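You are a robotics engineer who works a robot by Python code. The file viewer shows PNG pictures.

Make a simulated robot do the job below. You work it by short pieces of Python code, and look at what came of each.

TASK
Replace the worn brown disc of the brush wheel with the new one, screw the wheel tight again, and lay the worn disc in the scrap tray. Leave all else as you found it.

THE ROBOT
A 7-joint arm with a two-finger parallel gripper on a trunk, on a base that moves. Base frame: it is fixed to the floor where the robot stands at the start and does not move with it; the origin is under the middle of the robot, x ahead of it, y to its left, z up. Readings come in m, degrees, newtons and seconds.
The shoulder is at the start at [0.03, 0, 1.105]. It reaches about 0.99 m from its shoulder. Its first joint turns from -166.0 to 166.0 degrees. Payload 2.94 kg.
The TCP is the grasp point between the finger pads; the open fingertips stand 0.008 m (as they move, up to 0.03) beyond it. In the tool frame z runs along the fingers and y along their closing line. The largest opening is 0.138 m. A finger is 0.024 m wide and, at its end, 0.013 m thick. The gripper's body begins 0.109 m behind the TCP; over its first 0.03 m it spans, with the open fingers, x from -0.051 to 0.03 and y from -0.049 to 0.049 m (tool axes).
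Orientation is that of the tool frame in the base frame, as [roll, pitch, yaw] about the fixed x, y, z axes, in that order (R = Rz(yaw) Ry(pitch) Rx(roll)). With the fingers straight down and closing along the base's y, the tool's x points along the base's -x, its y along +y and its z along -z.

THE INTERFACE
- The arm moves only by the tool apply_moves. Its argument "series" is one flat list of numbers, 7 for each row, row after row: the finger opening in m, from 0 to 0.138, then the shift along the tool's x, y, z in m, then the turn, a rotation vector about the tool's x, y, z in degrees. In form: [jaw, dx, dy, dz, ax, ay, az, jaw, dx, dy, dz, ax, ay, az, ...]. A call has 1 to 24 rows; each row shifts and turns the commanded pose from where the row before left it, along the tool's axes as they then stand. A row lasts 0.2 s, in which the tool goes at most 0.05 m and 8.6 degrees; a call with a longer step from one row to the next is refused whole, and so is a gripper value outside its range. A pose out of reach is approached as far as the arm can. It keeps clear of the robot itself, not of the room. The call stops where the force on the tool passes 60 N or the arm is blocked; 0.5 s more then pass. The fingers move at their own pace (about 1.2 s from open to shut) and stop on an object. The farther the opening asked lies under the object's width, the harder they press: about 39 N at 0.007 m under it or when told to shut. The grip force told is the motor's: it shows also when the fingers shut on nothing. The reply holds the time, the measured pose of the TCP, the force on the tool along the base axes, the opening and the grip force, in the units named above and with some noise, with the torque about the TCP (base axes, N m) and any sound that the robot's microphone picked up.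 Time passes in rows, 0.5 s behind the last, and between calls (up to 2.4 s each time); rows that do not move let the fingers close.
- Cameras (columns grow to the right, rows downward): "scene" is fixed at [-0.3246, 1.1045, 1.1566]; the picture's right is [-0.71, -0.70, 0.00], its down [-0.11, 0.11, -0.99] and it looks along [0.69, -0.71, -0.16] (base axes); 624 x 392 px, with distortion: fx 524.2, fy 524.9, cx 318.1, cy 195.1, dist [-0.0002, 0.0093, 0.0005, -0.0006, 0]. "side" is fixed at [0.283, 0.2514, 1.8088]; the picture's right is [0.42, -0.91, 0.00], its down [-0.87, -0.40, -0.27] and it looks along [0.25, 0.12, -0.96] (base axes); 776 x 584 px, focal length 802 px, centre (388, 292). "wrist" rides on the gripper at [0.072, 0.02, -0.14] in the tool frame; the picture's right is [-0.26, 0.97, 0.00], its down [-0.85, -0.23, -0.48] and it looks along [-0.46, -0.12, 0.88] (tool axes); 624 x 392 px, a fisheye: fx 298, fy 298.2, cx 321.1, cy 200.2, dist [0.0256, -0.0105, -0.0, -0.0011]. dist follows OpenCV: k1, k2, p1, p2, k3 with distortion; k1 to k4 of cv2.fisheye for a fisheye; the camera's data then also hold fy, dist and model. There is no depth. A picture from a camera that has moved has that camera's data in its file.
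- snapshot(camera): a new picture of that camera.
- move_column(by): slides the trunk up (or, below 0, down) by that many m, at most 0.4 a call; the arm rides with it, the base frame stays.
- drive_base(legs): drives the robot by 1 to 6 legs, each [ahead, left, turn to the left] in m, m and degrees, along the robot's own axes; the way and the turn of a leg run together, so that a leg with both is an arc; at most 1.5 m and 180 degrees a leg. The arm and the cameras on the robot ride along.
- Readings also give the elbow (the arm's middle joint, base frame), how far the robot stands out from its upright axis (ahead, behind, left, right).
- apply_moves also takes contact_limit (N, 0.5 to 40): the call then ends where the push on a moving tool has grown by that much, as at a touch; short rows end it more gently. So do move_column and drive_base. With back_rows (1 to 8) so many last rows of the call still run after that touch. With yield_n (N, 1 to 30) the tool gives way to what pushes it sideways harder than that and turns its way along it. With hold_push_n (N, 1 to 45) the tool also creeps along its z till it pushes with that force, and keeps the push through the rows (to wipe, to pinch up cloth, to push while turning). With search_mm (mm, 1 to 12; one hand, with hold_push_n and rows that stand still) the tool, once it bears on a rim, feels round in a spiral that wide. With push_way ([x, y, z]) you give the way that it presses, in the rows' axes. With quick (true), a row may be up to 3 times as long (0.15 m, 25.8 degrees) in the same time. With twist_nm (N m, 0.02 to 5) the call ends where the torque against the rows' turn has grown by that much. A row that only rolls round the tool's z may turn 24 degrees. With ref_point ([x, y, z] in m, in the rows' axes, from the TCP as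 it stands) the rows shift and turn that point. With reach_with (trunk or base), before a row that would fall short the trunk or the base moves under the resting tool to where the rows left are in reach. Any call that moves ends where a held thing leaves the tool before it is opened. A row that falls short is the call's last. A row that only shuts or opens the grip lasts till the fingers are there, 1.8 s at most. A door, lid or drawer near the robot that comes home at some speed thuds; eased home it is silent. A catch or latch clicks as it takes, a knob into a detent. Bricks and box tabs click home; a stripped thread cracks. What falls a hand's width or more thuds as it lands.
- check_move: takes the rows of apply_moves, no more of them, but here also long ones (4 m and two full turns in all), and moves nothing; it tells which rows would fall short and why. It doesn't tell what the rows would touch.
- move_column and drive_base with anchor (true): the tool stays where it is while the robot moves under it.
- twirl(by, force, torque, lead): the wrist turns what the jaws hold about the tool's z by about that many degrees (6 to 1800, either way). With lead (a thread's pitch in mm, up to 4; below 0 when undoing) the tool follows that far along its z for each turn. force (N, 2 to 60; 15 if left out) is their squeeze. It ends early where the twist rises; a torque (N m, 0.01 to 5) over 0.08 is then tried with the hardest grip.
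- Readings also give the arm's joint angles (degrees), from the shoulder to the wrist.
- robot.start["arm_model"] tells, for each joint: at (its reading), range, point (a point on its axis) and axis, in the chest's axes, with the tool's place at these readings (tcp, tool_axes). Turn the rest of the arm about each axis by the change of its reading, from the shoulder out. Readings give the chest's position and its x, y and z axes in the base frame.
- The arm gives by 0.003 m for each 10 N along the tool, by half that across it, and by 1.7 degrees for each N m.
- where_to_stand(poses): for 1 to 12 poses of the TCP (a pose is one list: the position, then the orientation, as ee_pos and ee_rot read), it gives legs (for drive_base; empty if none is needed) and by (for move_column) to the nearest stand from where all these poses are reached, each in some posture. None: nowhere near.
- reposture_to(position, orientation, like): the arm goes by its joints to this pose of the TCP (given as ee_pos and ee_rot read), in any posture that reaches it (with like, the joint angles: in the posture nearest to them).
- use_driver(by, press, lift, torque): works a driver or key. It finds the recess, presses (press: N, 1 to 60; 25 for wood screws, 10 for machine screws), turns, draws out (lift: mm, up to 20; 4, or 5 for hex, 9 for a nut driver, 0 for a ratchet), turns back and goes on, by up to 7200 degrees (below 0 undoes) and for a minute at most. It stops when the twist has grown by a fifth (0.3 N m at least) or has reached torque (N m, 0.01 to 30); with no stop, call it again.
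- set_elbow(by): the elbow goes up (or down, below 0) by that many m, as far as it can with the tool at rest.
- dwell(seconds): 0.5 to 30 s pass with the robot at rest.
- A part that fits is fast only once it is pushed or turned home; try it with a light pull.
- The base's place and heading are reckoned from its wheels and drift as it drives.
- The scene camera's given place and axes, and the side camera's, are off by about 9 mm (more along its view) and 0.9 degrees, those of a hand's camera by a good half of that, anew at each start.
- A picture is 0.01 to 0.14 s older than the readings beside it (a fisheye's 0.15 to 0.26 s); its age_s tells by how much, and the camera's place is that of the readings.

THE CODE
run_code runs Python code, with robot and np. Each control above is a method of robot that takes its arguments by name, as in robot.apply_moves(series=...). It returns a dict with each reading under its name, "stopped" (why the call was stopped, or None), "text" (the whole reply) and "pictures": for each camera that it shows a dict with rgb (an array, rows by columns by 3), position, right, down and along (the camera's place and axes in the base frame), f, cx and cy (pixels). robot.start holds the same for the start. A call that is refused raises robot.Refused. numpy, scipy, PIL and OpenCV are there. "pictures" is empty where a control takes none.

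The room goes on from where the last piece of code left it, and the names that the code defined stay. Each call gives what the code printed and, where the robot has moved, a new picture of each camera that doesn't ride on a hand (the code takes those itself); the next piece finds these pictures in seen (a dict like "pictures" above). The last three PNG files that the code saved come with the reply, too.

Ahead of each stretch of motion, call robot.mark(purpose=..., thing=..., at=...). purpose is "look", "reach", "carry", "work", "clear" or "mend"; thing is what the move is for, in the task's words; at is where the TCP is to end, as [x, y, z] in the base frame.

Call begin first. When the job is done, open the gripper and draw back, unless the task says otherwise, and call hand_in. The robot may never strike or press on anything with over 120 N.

Request:
begin()

```text
The code runs in /workdir/runs/start0.
clock: 0.0
ee_pos: [0.3328, -0.1121, 1.058]
ee_rot: [-179.9, 0.0, 180.0]
ft_force: [-0.1, 0.4, -0.2]
ft_torque: [-0.02, -0.01, -0.01]
opening: 0.1381
gripper_force: 0.1
joint angles: [15.0, -5.4, -5.1, 123.8, -0.5, 61.5, -19.8]
elbow: [0.0304, -0.0027, 1.4667]
trunk travel left (down, up): [-0.326, 0.128]
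robot x, y, heading: [0.0011, -0.0011, -0.2]
stands out: [0.385, 0.283, 0.283, 0.283]
chest position: [0.0002, -0.0005, 1.1054]
chest axes: [[1.0, 0.0, 0.0], [0.0, 1.0, 0.0], [0.0, 0.0, 1.0]]
at 0 s; pictures: scene, side
```

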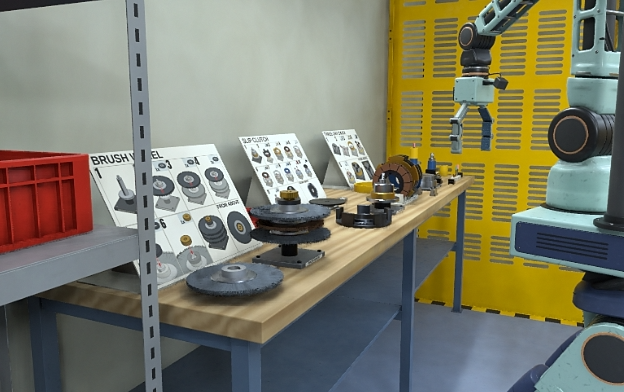

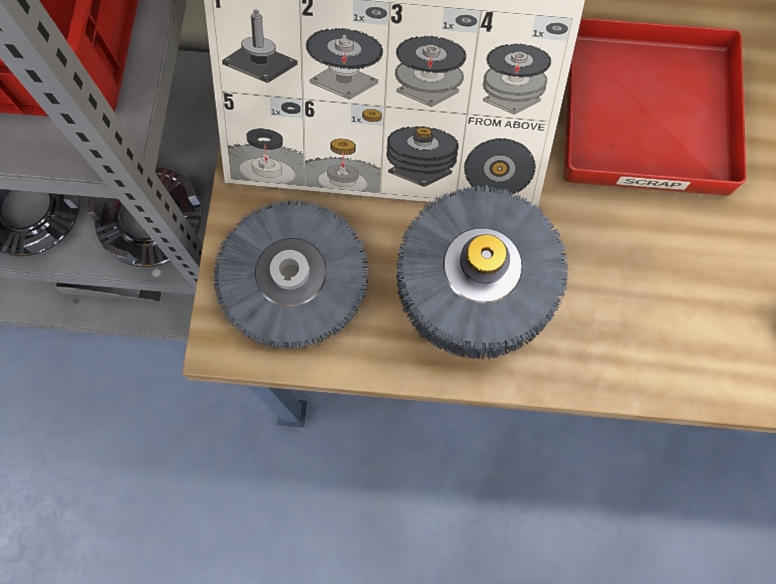

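```python
from PIL import Image
import cv2, json
print(robot.start.keys())
print(robot.start['arm_model'])
P=robot.start['pictures']
for k,v in P.items():
    print(k,{a:b for a,b in v.items() if a!='rgb'})
def crop(img,box,s,name):
    im=Image.fromarray(np.asarray(img)).crop(box)
    im=im.resize((int(im.width*s),int(im.height*s)),Image.BICUBIC); im.save(name)
crop(P['side']['rgb'],(190,0,600,220),3.5,'a.png')
crop(P['side']['rgb'],(190,170,600,380),3.5,'b.png')
crop(P['scene']['rgb'],(80,130,360,310),5,'c.png')
```

```text
dict_keys(['stopped', 'text', 'clock', 'ee_pos', 'ee_rot', 'ft_force', 'ft_torque', 'opening', 'gripper_force', 'joint angles', 'elbow', 'trunk travel left (down, up)', 'robot x, y, heading', 'stands out', 'chest position', 'chest axes', 'pictures', 'arm_model'])
{'at': [15.01, -5.4, -5.08, 123.85, -0.55, 61.52, -19.81], 'range': [[-164.0, 164.0], [-84.0, 118.0], [-147.0, 147.0], [2.0, 147.0], [-164.0, 164.0], [-115.0, 115.0], [-172.0, 172.0]], 'point': [[0.03, 0.0, -0.14], [0.03, 0.0, 0.0], [0.0202, 0.0026, 0.1075], [0.0293, -0.0029, 0.3616], [0.1371, -0.0422, 0.3383], [0.334, -0.1131, 0.2248], [0.334, -0.1131, 0.1548]], 'axis': [[0.0, 0.0, -1.0], [0.2591, 0.9659, 0.0], [-0.0908, 0.0244, 0.9956], [0.3432, 0.9392, 0.0083], [0.827, -0.298, -0.4767], [0.339, 0.9408, 0.0], [0.0, -0.0001, -1.0]], 'slides': [False, False, False, False, False, False, False], 'tcp': [0.334, -0.1131, -0.0472], 'tool_axes': [[-1.0, 0.0, 0.0], [0.0, 1.0, -0.0001], [0.0, -0.0001, -1.0]]}
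scene {'position': array([-0.3246,  1.1045,  1.1566]), 'right': array([-0.7138, -0.7003,  0.    ]), 'down': array([-0.1091,  0.1112, -0.9878]), 'along': array([ 0.6918, -0.7051, -0.1558]), 'f': 524.2, 'cx': 318.1, 'cy': 195.1, 'fy': 524.9, 'dist': array([-0.0002,  0.0093,  0.0005, -0.0006,  0.    ]), 'model': 'radial', 'age_s': 0.029}
wrist {'position': array([ 0.2621, -0.094 ,  1.1959]), 'right': array([2.610e-01, 9.654e-01, 3.000e-04]), 'down': array([ 0.8487, -0.2296,  0.4765]), 'along': array([ 0.46  , -0.1241, -0.8792]), 'f': 298.0, 'cx': 321.1, 'cy': 200.2, 'fy': 298.2, 'dist': array([ 0.0256, -0.0105, -0.    , -0.0011]), 'model': 'fisheye', 'age_s': 0.254}
side {'position': array([0.283 , 0.2514, 1.8088]), 'right': array([ 0.421 , -0.9071,  0.    ]), 'down': array([-0.8722, -0.4048, -0.2746]), 'along': array([ 0.2491,  0.1156, -0.9615]), 'f': 802.3, 'cx': 388.0, 'cy': 292.0, 'age_s': 0.049}
at 0 s; pictures: a.png, b.png, c.png
```

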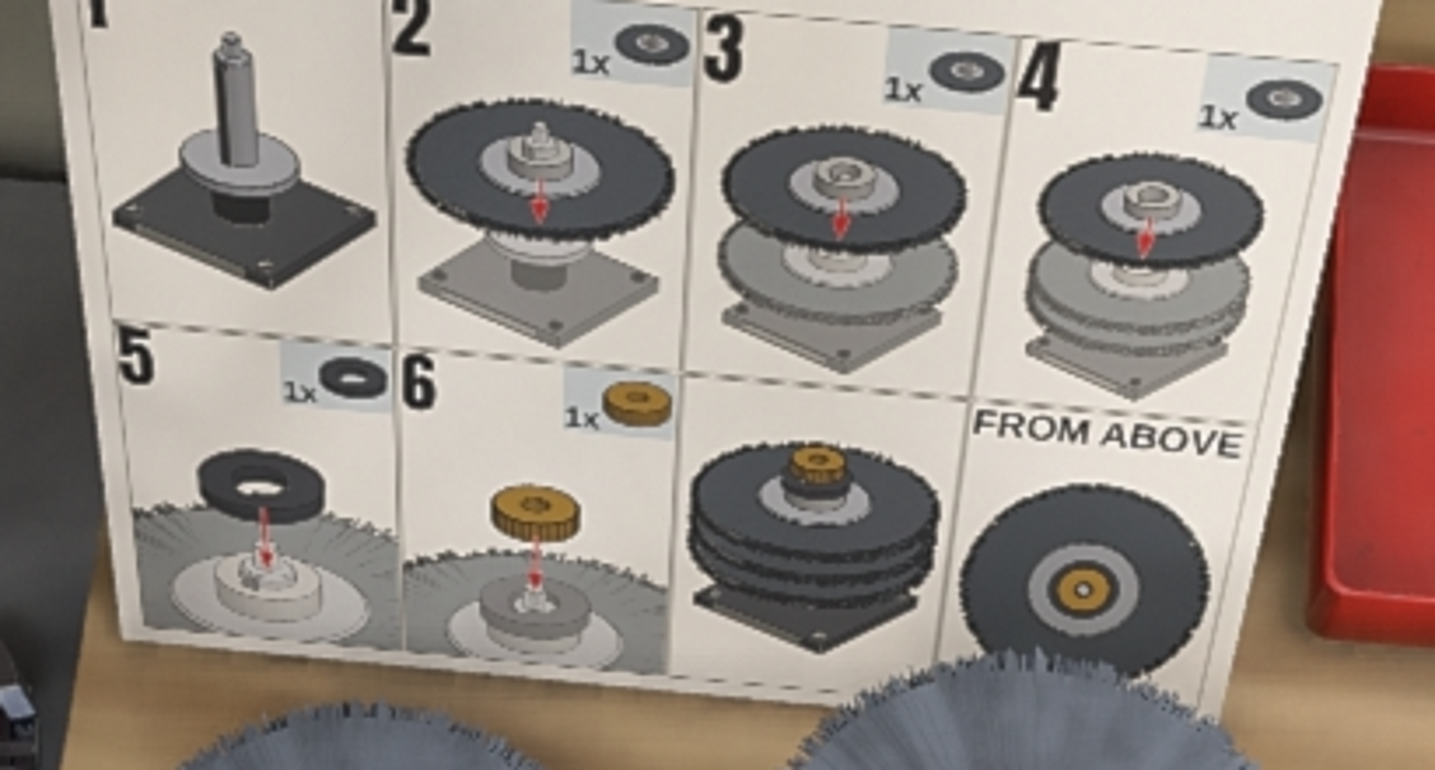

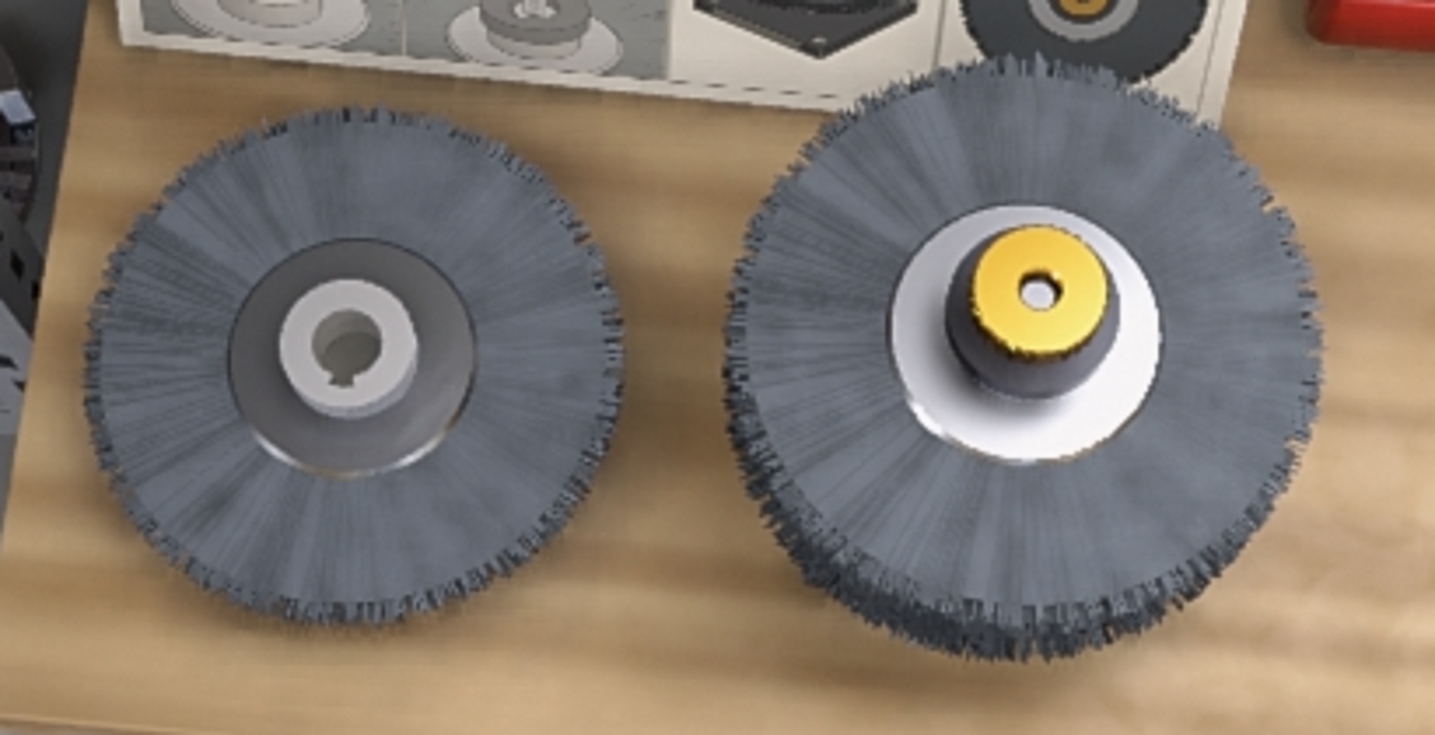

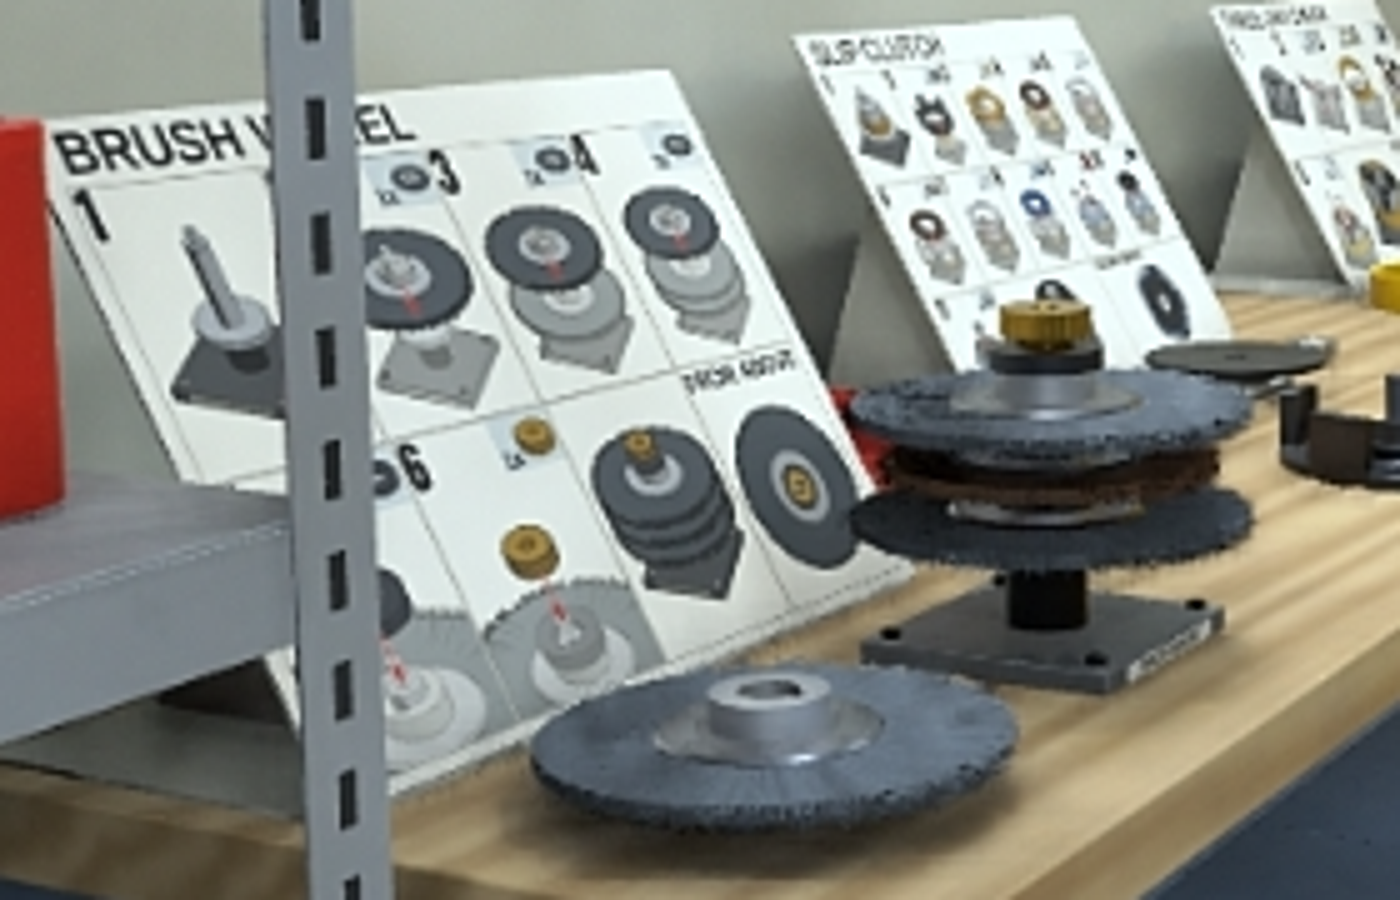

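```python
from scipy.spatial.transform import Rotation as Rot
from scipy.optimize import least_squares
np.set_printoptions(precision=4,suppress=True)
def Kof(c): return np.array([[c['f'],0,c['cx']],[0,c.get('fy',c['f']),c['cy']],[0,0,1.]])
def Rc(c): return np.stack([c['right'],c['down'],c['along']],1)
def ray(c,uv):
    p=np.array(uv,float).reshape(-1,1,2)
    m=c.get('model')
    if m=='fisheye': n=cv2.fisheye.undistortPoints(p,Kof(c),np.array(c['dist'],float))
    elif m=='radial': n=cv2.undistortPoints(p,Kof(c),np.array(c['dist'],float))
    else: n=cv2.undistortPoints(p,Kof(c),None)
    n=n.reshape(-1,2); d=np.c_[n,np.ones(len(n))]@Rc(c).T
    d/=np.linalg.norm(d,axis=1,keepdims=True)
    return d[0] if np.ndim(uv)==1 else d
def proj(c,X):
    X0=np.array(X,float); X=(X0.reshape(-1,3)-c['position'])@Rc(c)
    m=c.get('model')
    if m=='fisheye': u=cv2.fisheye.projectPoints(X.reshape(-1,1,3),np.zeros(3),np.zeros(3),Kof(c),np.array(c['dist'],float))[0]
    else: u=cv2.projectPoints(X.reshape(-1,1,3),np.zeros(3),np.zeros(3),Kof(c),np.array(c['dist'],float) if m=='radial' else None)[0]
    u=u.reshape(-1,2)
    return u[0] if X0.ndim==1 else u
def onz(c,uv,z):
    d=ray(c,uv); 
    t=(z-c['position'][2])/d[...,2]
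    return c['position']+d*np.asarray(t)[...,None]
def tri(obs):
    A=np.zeros((3,3));b=np.zeros(3)
    for c,uv in obs:
        d=ray(c,uv);M=np.eye(3)-np.outer(d,d);A+=M;b+=M@c['position']
    X=np.linalg.solve(A,b)
    return X,[np.round(proj(c,X)-uv,1) for c,uv in obs]
S,C=P['side'],P['scene']
print('nut top',tri([(S,(190+1040/3.5,170+288/3.5)),(C,(80+1045/5,130+306/5))]))
print('new hub top',tri([(S,(190+347/3.5,170+343/3.5)),(C,(80+769/5,130+688/5))]))
print('bench corner',tri([(S,(184,374)),(C,(263,322))]))
crop(P['wrist']['rgb'],(0,0,624,392),2,'a.png')
crop(P['scene']['rgb'],(240,130,480,280),5,'b.png')
crop(P['side']['rgb'],(0,0,776,584),1.8,'c.png')
```

```text
nut top (array([0.5876, 0.2726, 0.9714]), [array([-0.2, -0.6]), array([0.2, 0.1])])
new hub top (array([0.5094, 0.4942, 0.8477]), [array([-0.5, -1.3]), array([0.8, 0.3])])
bench corner (array([0.3376, 0.5622, 0.803 ]), [array([-0.3, -0.9]), array([0.7, 0.2])])
at 0 s; pictures: a.png, b.png, c.png
```

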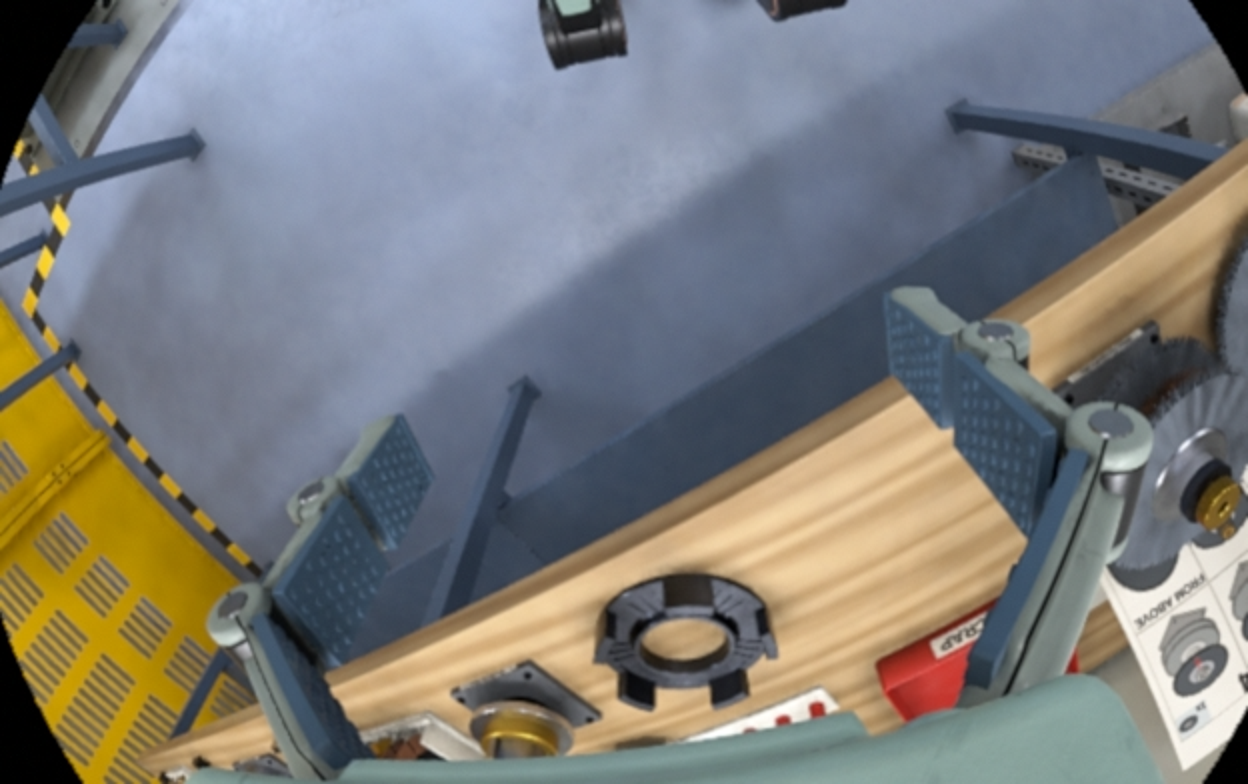

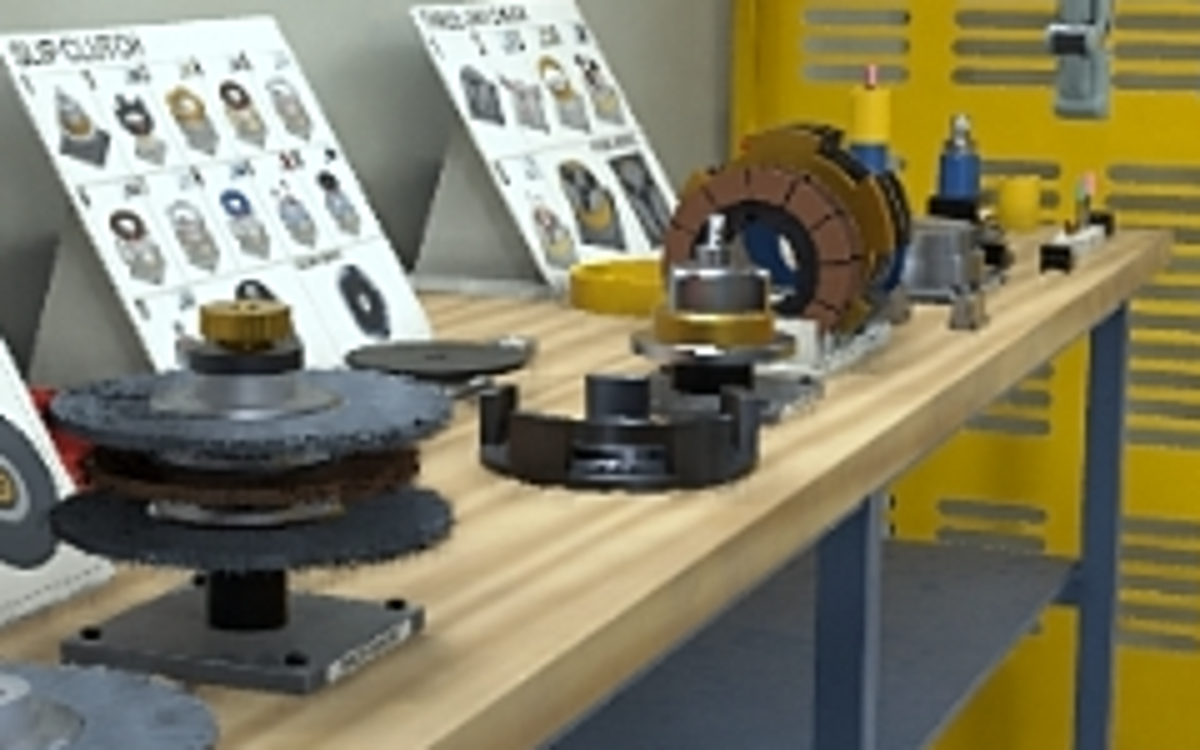

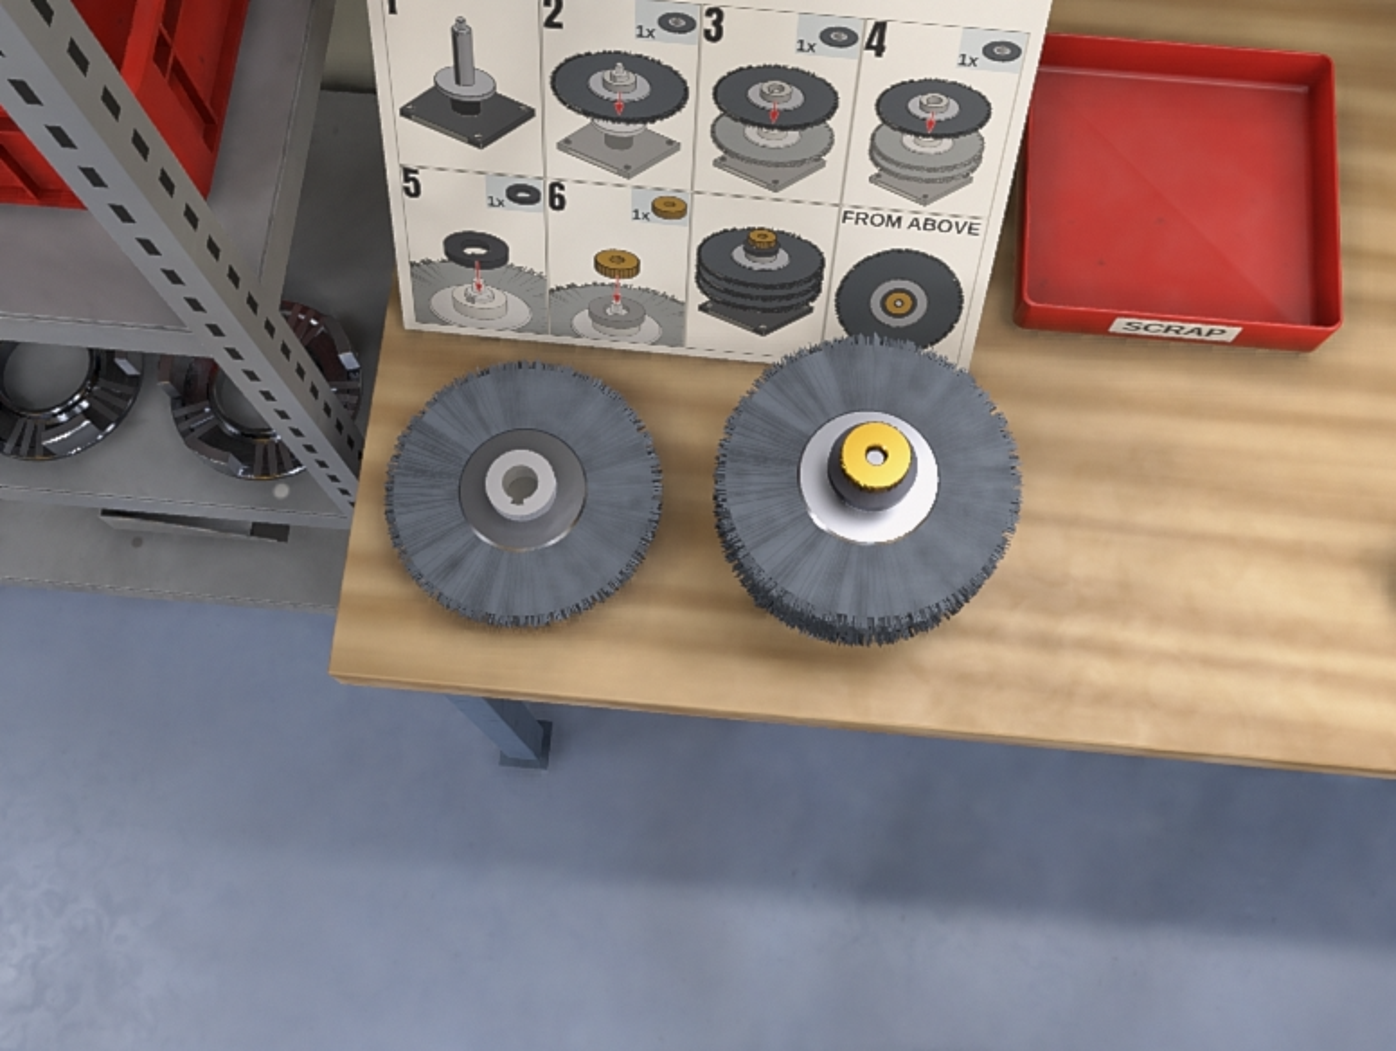

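```python
def snap(cam,n=1):
    ims=[]
    for i in range(n):
        r=robot.snapshot(camera=cam); c=r['pictures'][cam]; ims.append(c['rgb'].astype(float))
    c=dict(c); c['rgb']=np.clip(np.mean(ims,0)+.5,0,255).astype(np.uint8); 
    return c
r=robot.snapshot(camera='side'); print(r['text'], r.keys())
W0=P['wrist']
print('nut 3 views',tri([(S,(190+1040/3.5,170+288/3.5)),(C,(80+1045/5,130+306/5)),(W0,(1224/2,506/2))]))
zb=0.803
for n,uv,z in [('edgeL',(184,374),zb),('edgeR',(775,426),zb),('tray FL top',(568,166),zb+.035),('tray FR top',(745,181),zb+.035),('tray BR top',(741,30),zb+.035),('tray BL top',(580,19),zb+.035),('tray FL bot',(565,181),zb),('tray FR bot',(733,195),zb),('boardL',(225,183),zb),('boardR',(538,206),zb),('dark',(775,320),zb)]:
    print(n,onz(S,uv,z))
print('clutch drum',tri([(C,(240+620/5,130+455/5)),(W0,(685/2,640/2))]))
print('drum rim',onz(W0,[(597/2,655/2),(775/2,650/2),(690/2,575/2)],zb+.02))
def dia(c,a,b,z): return np.linalg.norm(onz(c,a,z)-onz(c,b,z))
f=lambda x,y:(190+x/3.5,170+y/3.5)
print('nut',dia(S,f(972,288),f(1108,288),.971),'washer',dia(S,f(946,315),f(1121,315),.952),'disc',dia(S,f(724,340),f(1323,340),.92),'hub',dia(S,f(279,343),f(417,343),.848),'bore',dia(S,f(312,343),f(382,343),.848),'new',dia(S,f(84,365),f(624,365),.825))
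# heights along the axis from the scene camera
def zat(c,uv,xy):
    d=ray(c,uv); t=np.dot(np.array(xy)-c['position'][:2],d[:2])/np.dot(d[:2],d[:2]); return c['position']+t*d
g=lambda x,y:(80+x/5,130+y/5)
for n,uv in [('nut top',g(1001,308)),('nut bot',g(1001,342)),('wash top',g(990,345)),('wash bot',g(990,367)),('hub bot',g(995,395)),('disc3',g(850,408)),('disc2',g(882,470)),('disc1',g(850,522)),('post bot',g(1008,622))]:
    print(n,zat(C,uv,(0.5876,0.2726)))
C8=snap('scene',8); S8=snap('side',8)
crop(C8['rgb'],(240,180,340,275),12,'a.png')
crop(C8['rgb'],(180,250,290,305),12,'b.png')
crop(S8['rgb'],(250,230,330,310),12,'c.png')
```

```text
taken dict_keys(['stopped', 'text', 'taken', 'pictures'])
nut 3 views (array([0.5855, 0.274 , 0.9709]), [array([-2.1,  0.7]), array([0.4, 0.4]), array([-0.3,  2. ])])
edgeL [0.3368 0.5613 0.803 ]
edgeR [ 0.589  -0.1376  0.803 ]
tray FL top [0.791  0.2257 0.838 ]
tray FR top [0.8686 0.0075 0.838 ]
tray BR top [1.0838 0.0829 0.838 ]
tray BL top [1.0062 0.292  0.838 ]
tray FL bot [0.7869 0.2203 0.803 ]
tray FR bot [0.8633 0.007  0.803 ]
boardL [0.59   0.6376 0.803 ]
boardR [0.7376 0.24   0.803 ]
dark [ 0.7198 -0.0967  0.803 ]
clutch drum (array([ 0.7302, -0.1782,  0.814 ]), [array([-0.8, -0.8]), array([-0.9, -1.5])])
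drum rim [[ 0.7254 -0.2661  0.823 ]
 [ 0.7697 -0.0918  0.823 ]
 [ 0.6359 -0.1516  0.823 ]]
nut 0.04280792077763726 washer 0.05617645855726949 disc 0.19895376900942457 hub 0.049533579150207264 bore 0.02512572855445299 new 0.19802006130143784
nut top [0.6018 0.2888 0.9708]
nut bot [0.602  0.2889 0.9545]
wash top [0.6053 0.2929 0.9531]
wash bot [0.6054 0.293  0.9425]
hub bot [0.604  0.2913 0.9289]
disc3 [0.6452 0.3463 0.9246]
disc2 [0.637  0.3343 0.8941]
disc1 [0.6458 0.3472 0.8694]
post bot [0.6007 0.2875 0.8173]
at 0 s; pictures: a.png, b.png, c.png
```

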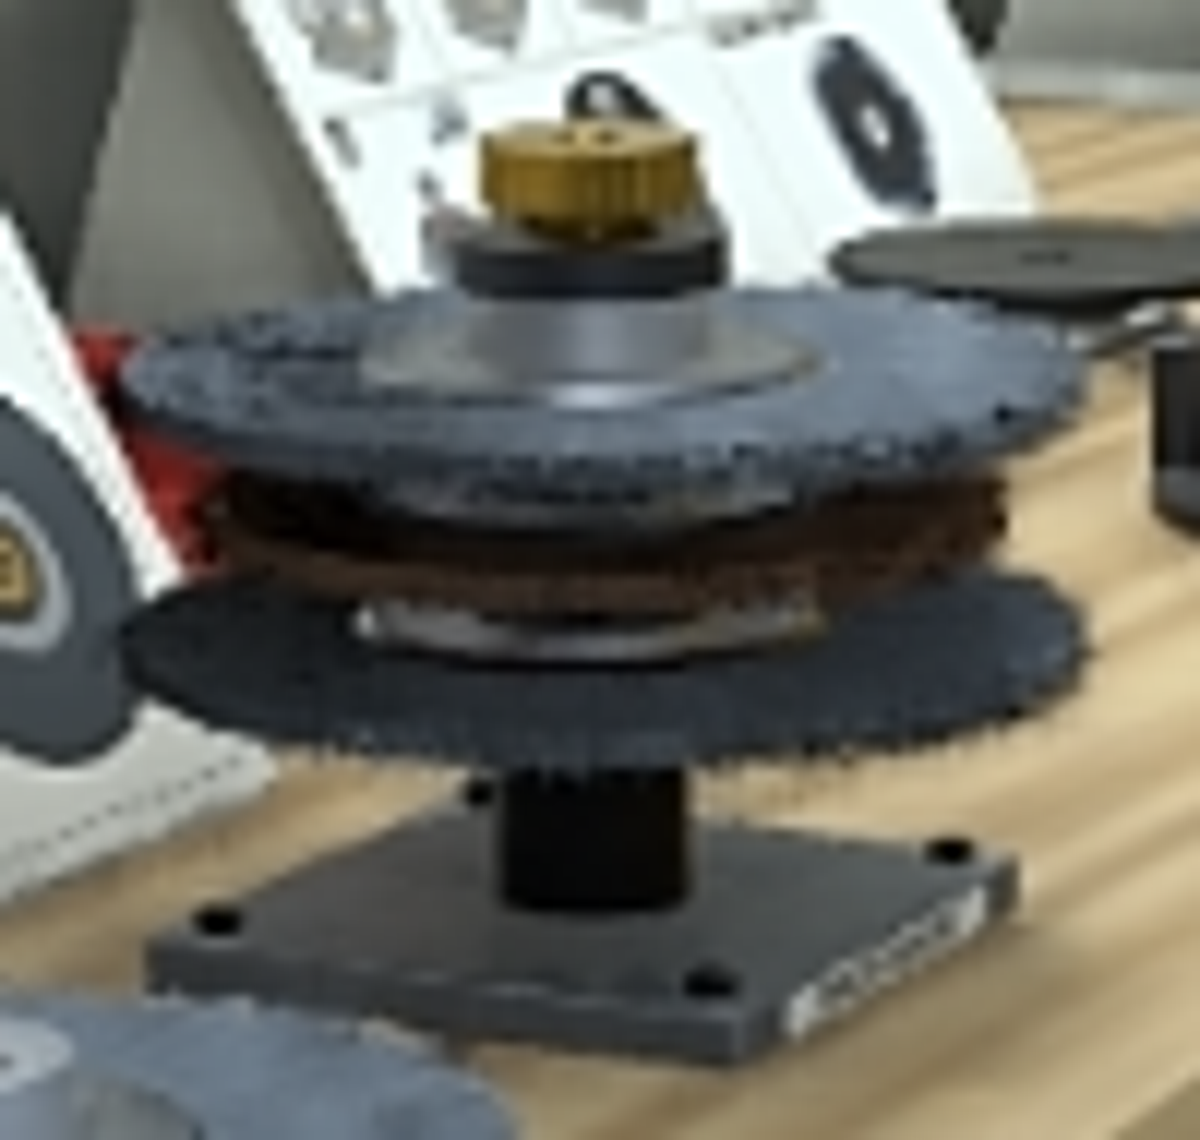

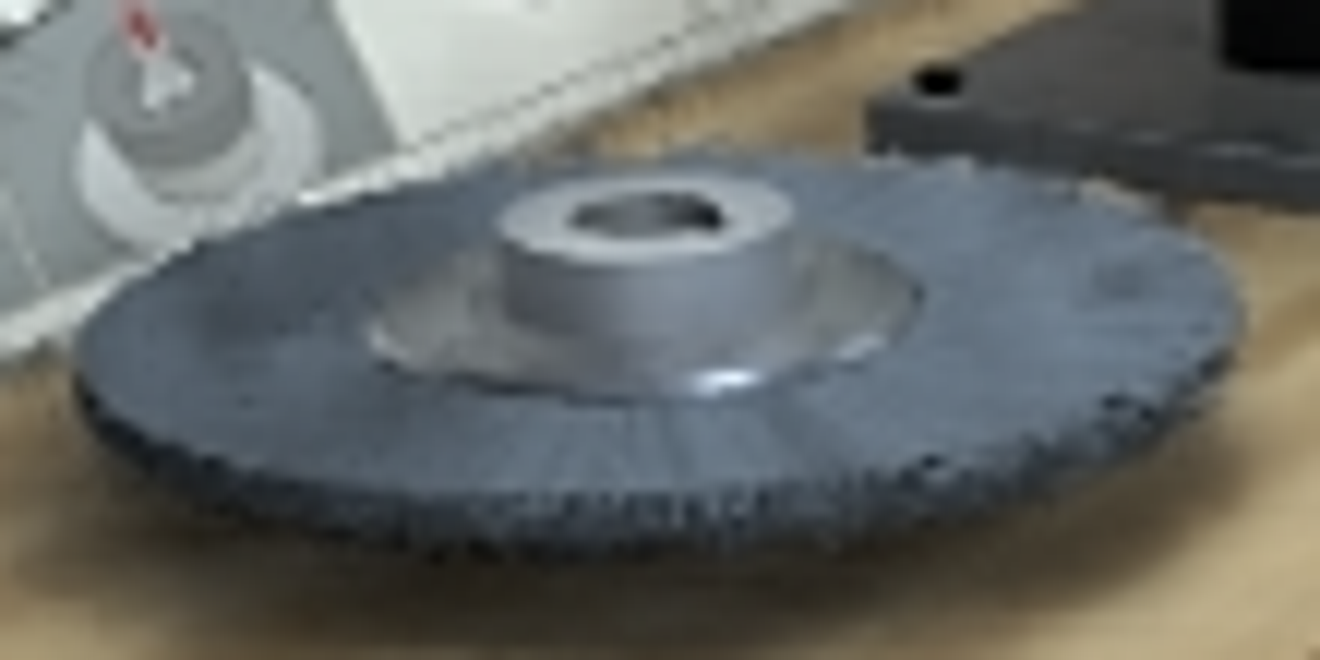

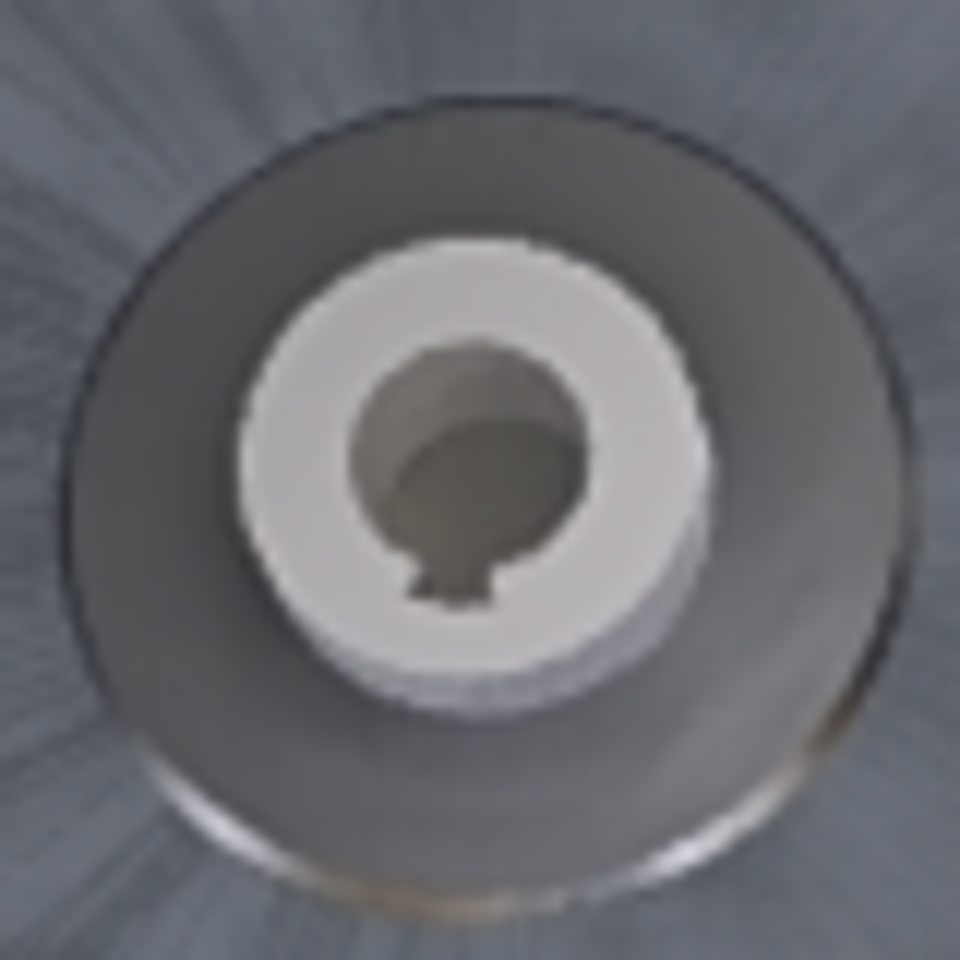

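```python
print('board corner',tri([(S,(538,206)),(C,(263,245.6))]))
print('plate screw',tri([(W0,(1153/2,338/2)),(C,(240+710/12,180+985/12))]), tri([(W0,(1066/2,400/2)),(C,(240+950/12,180+852/12))]))
O=np.array([0.3368,0.5613]); U=np.array([0.589,-0.1376])-O; U/=np.linalg.norm(U); V=np.array([-U[1],U[0]])
uv=lambda p:np.array([(np.array(p)[:2]-O)@U,(np.array(p)[:2]-O)@V])
xy=lambda u,v:O+u*U+v*V
print('bench heading',np.degrees(np.arctan2(V[1],V[0])))
print('legs',uv(onz(W0,(958/2,115/2),0)),uv(onz(W0,(525/2,388/2),0)),uv(onz(S,(292,420),0)),'robot',uv([0,0]))
print('wheel',uv([.587,.273]),'new',uv([.509,.494]),'drum',uv([.73,-.178]),'tray',[uv(p) for p in [(.791,.2257),(.8686,.0075),(1.0838,.0829),(1.0062,.292)]])
Y=-160
poses=[[.587,.273,.99,180,0,Y],[.587,.273,1.08,180,0,Y],[.509,.494,.86,180,0,Y],[*xy(.59,.415),.85,180,0,Y],[*xy(.59,.415),.95,180,0,Y],[*xy(.6,.11),.85,180,0,Y]]
r=robot.where_to_stand(poses=poses); print(r['text'])
crop(C8['rgb'],(424,0,624,392),3,'a.png')
crop(C8['rgb'],(435,55,520,165),10,'b.png')
```

```text
board corner (array([0.7341, 0.2384, 0.8067]), [array([0.6, 1.6]), array([-0.9, -0.2])])
plate screw (array([0.5176, 0.3073, 0.8188]), [array([0.2, 0.2]), array([0.1, 0.2])]) (array([0.5544, 0.2047, 0.8185]), [array([0., 0.]), array([0., 0.])])
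bench heading 19.84211888212565
legs [0.0355 0.0619] [1.1631 0.0587] [0.0396 0.0425] robot [ 0.4137 -0.5073]
wheel [0.3561 0.1375] new [0.1218 0.1391] drum [0.8289 0.1189] tray [array([0.4698, 0.3133]), array([0.7014, 0.3123]), array([0.7036, 0.5403]), array([0.4805, 0.5383])]
legs: [[0.3, 0.0, 0.0]]
by: 0.0
at 0 s; pictures: scene, side, a.png, b.png
```

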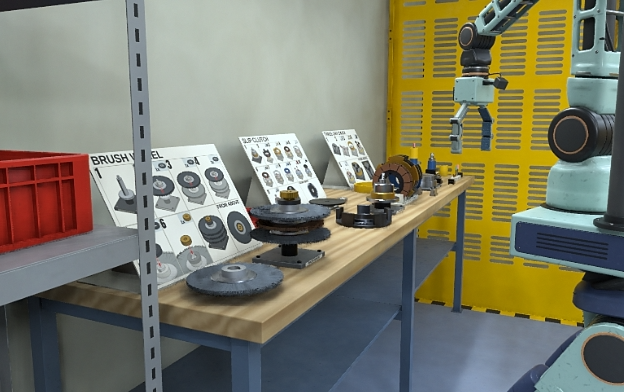

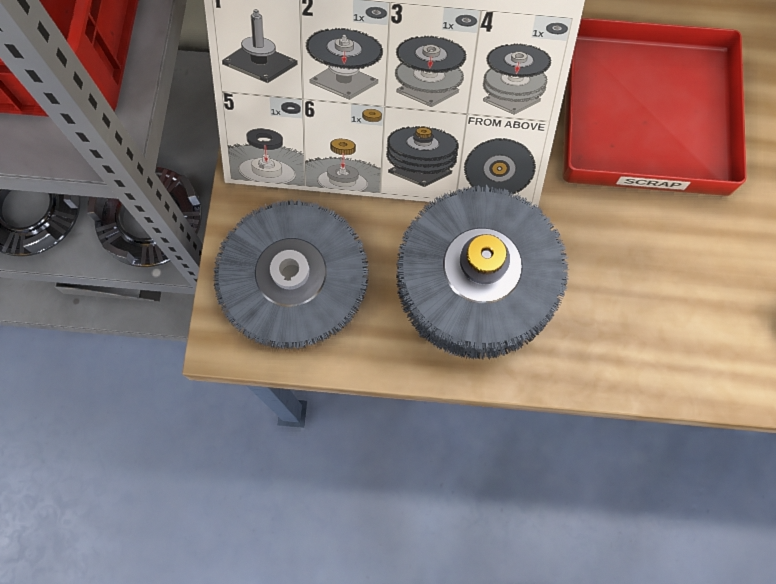

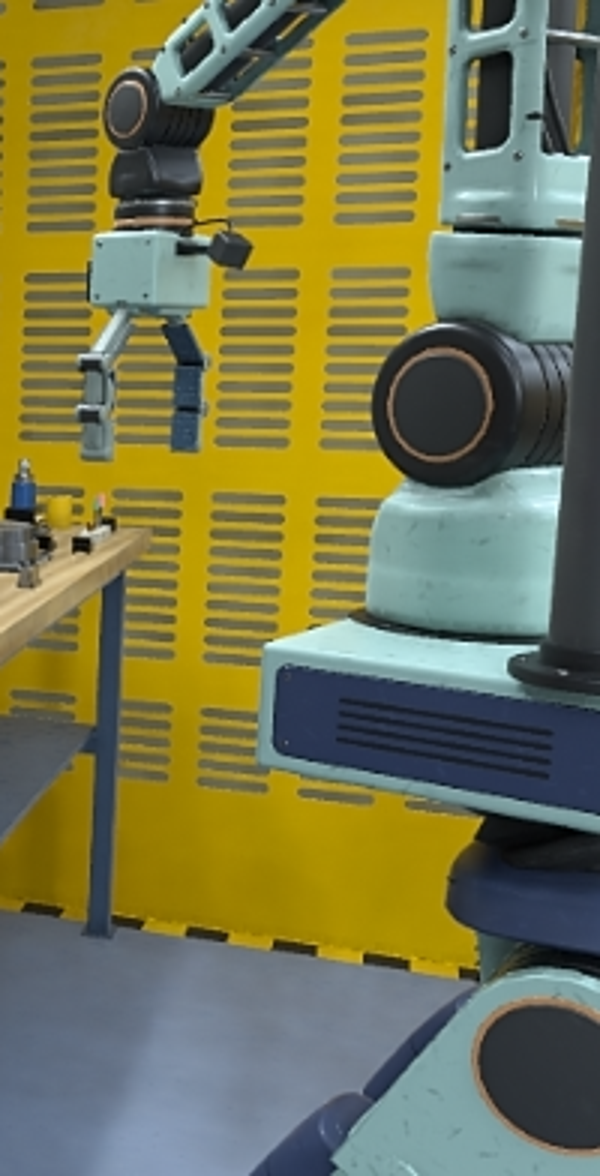

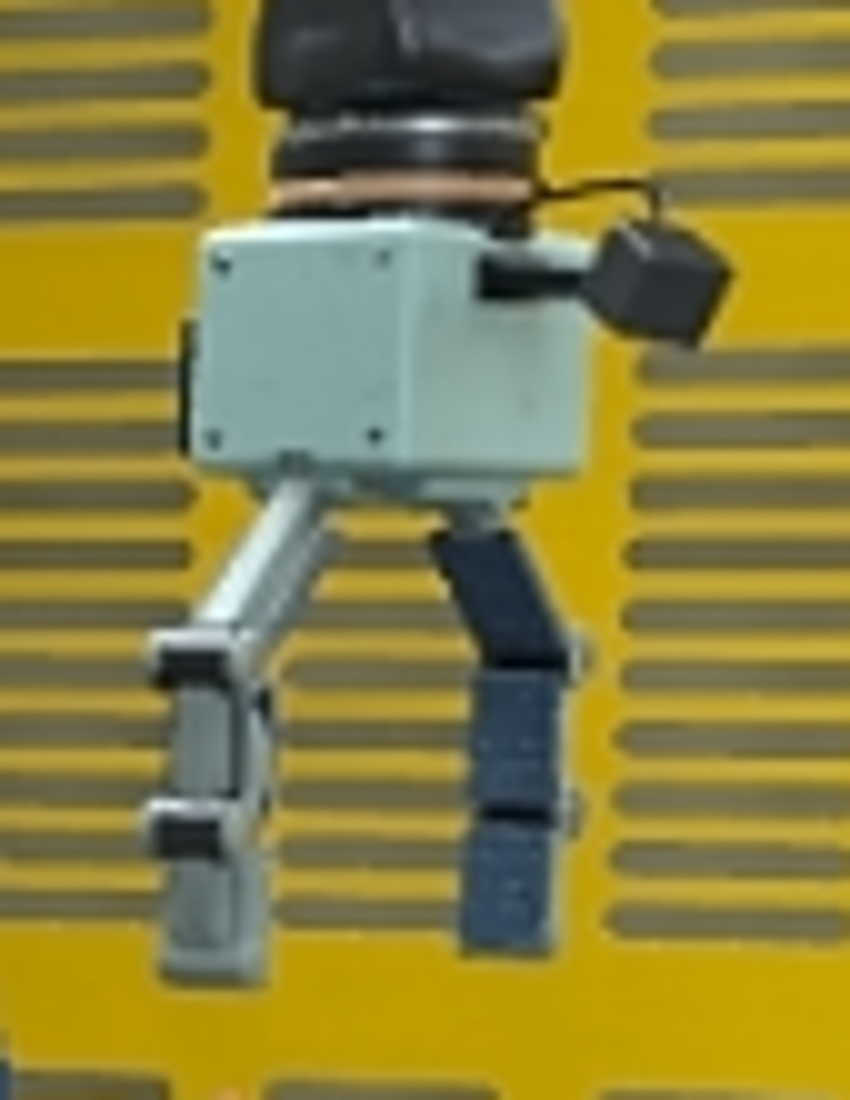

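```python
import time
t=time.time()
for i in range(6):
    c=robot.snapshot(camera='wrist')['pictures']['wrist']; print(c['position'],c['right'],c['along'])
print(time.time()-t)
r=robot.check_move(series=[0.138,0,0,0,0,0,0]); print(r['text'],r.keys())
W8=snap('wrist',8)
crop(W8['rgb'],(130,190,250,300),9,'a.png')
crop(W8['rgb'],(420,125,540,235),9,'b.png')
```

```text
[ 0.2621 -0.094   1.1959] [0.261  0.9654 0.0003] [ 0.46   -0.1241 -0.8792]
[ 0.2621 -0.094   1.1959] [0.261  0.9654 0.0003] [ 0.46   -0.1241 -0.8792]
[ 0.2621 -0.094   1.1959] [0.261  0.9654 0.0003] [ 0.46   -0.1241 -0.8792]
[ 0.2621 -0.094   1.1959] [0.261  0.9654 0.0003] [ 0.46   -0.1241 -0.8792]
[ 0.2621 -0.094   1.1959] [0.261  0.9654 0.0003] [ 0.46   -0.1241 -0.8792]
[ 0.2621 -0.094   1.1959] [0.261  0.9654 0.0003] [ 0.46   -0.1241 -0.8792]
5.056554794311523
every row is in reach dict_keys(['stopped', 'text', 'every row is in reach', 'pictures'])
at 0 s; pictures: scene, side, a.png, b.png
```

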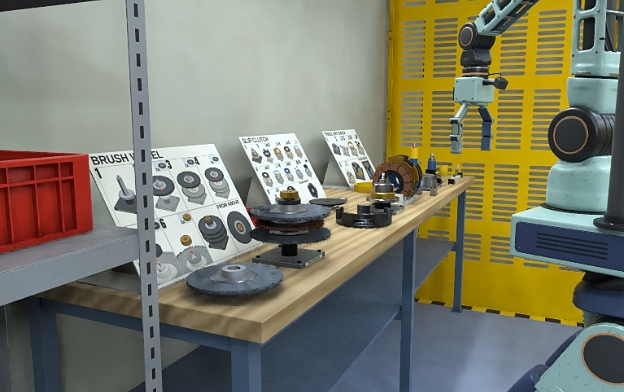

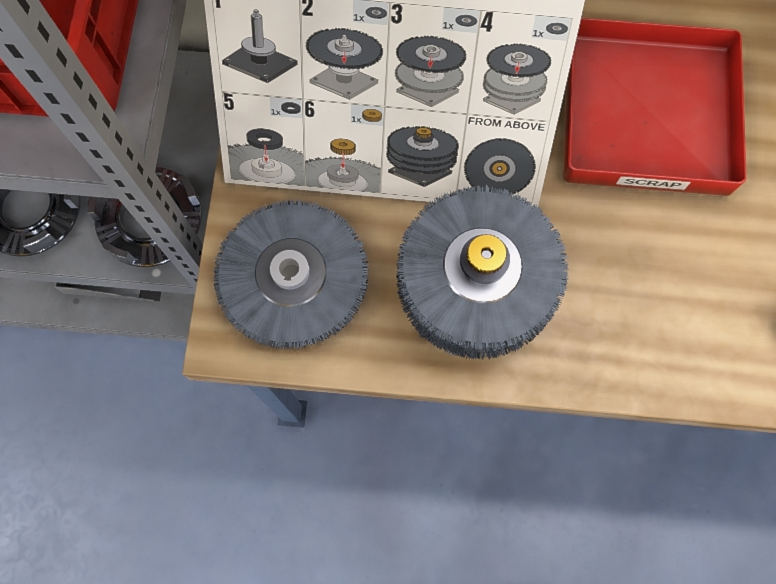

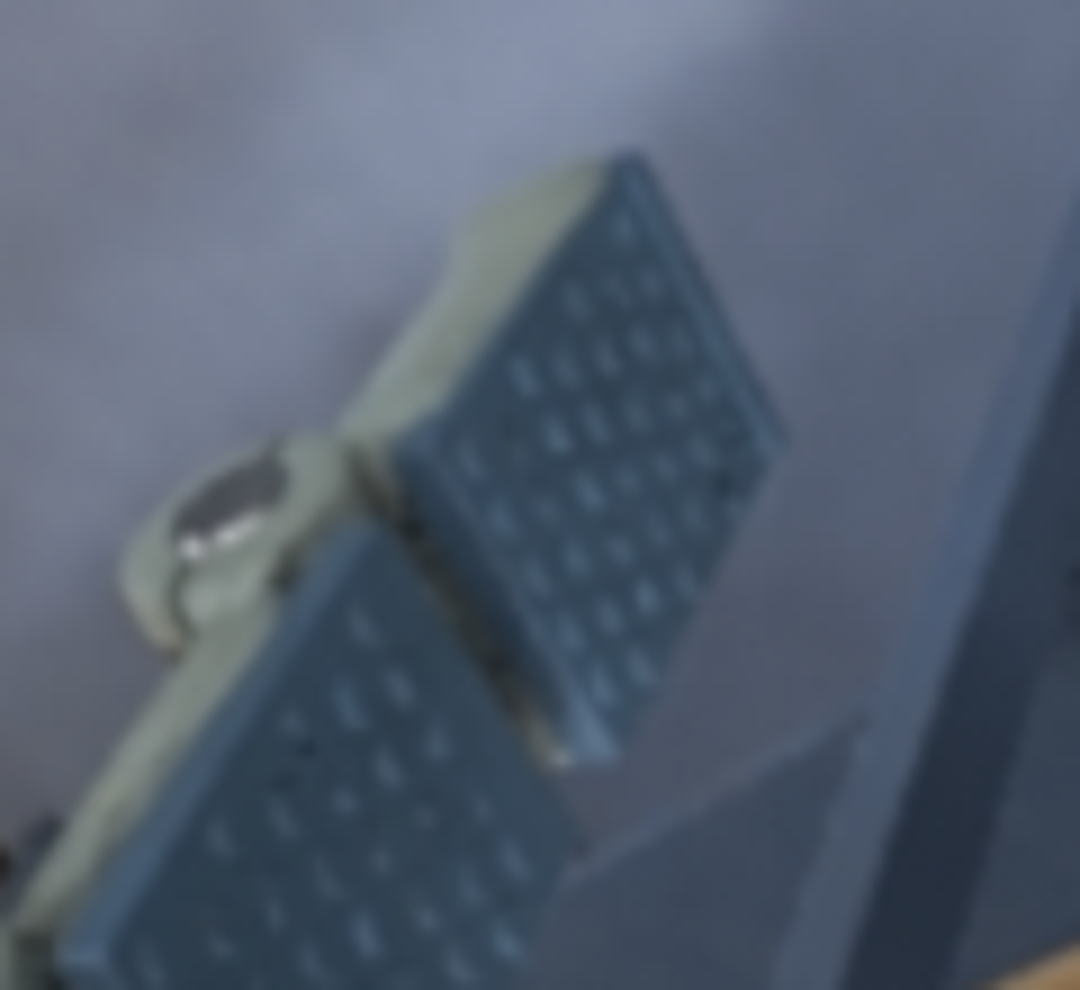

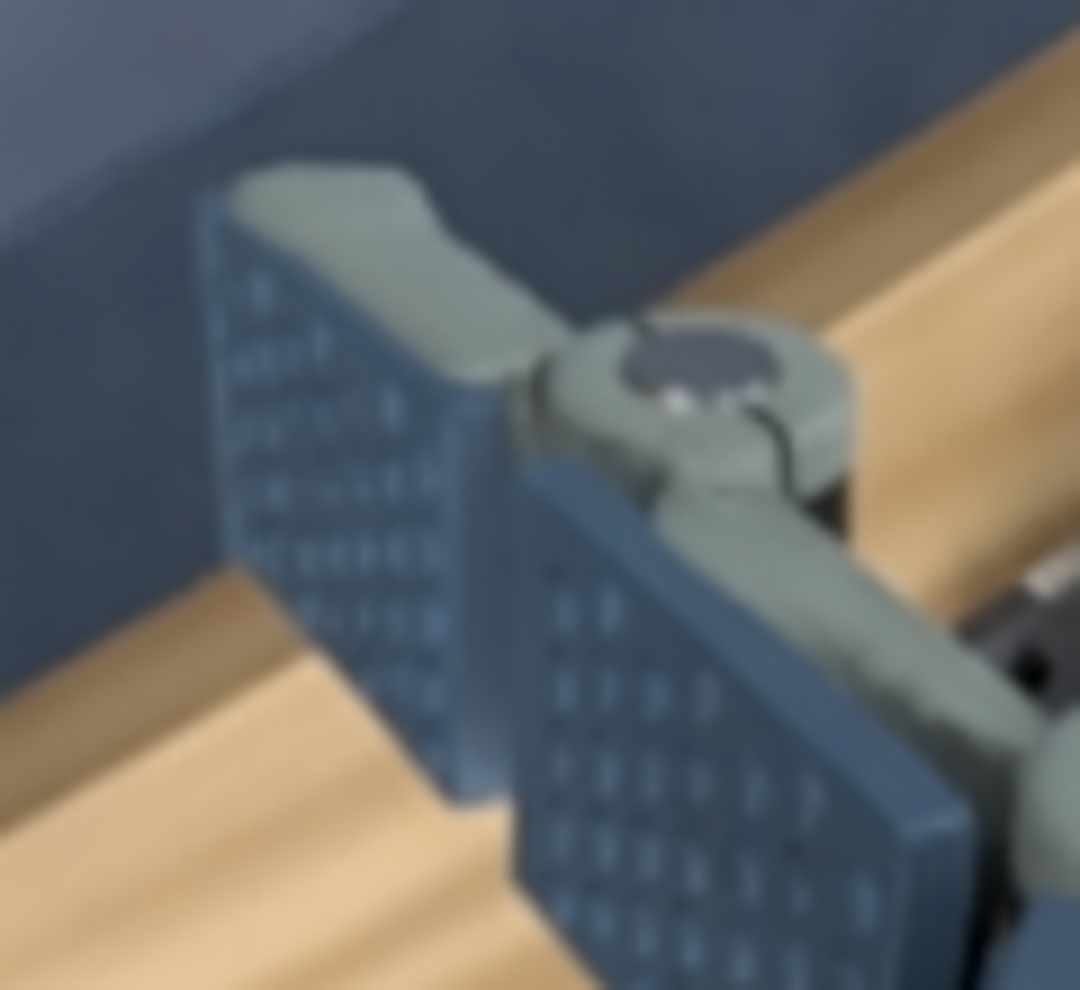

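```python
LOG=[]
def rec(r,show=True):
    global last
    last=r; LOG.append({k:v for k,v in r.items() if k!='pictures'})
    if show: print(r['text'])
    return r
robot.mark(purpose='reach',thing='nut of the brush wheel',at=[0.60,-0.057,1.058])
rec(robot.drive_base(legs=[[0.235,-0.105,20]]))
W1=snap('wrist',4); print({a:b for a,b in W1.items() if a!='rgb'})
crop(W1['rgb'],(0,0,624,392),2,'a.png')
```

```text
clock: 3.1
ee_pos: [0.5966, -0.0522, 1.0578]
ee_rot: [-180.0, 0.0, -159.7]
ft_force: [0.3, -0.1, 0.5]
ft_torque: [0.03, 0.01, 0.01]
opening: 0.1381
gripper_force: 0.1
joint angles: [-6.1, -5.9, -24.9, 123.9, -2.8, 61.6, -17.3]
elbow: [0.273, -0.0675, 1.4656]
trunk travel left (down, up): [-0.326, 0.128]
robot x, y, heading: [0.2429, -0.0622, 20.6]
stands out: [0.385, 0.283, 0.283, 0.283]
chest position: [0.2447, -0.0618, 1.1064]
chest axes: [[0.938, 0.3466, 0.0001], [-0.3466, 0.938, 0.0001], [0.0, -0.0002, 1.0]]
{'position': array([ 0.5222, -0.0605,  1.1965]), 'right': array([-0.0883,  0.9961, -0.0015]), 'down': array([0.8762, 0.0783, 0.4756]), 'along': array([ 0.4739,  0.0407, -0.8797]), 'f': 298.0, 'cx': 321.1, 'cy': 200.2, 'fy': 298.2, 'dist': array([ 0.0256, -0.0105, -0.    , -0.0011]), 'model': 'fisheye', 'age_s': 0.252}
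at 3 s; pictures: scene, side, a.png
```

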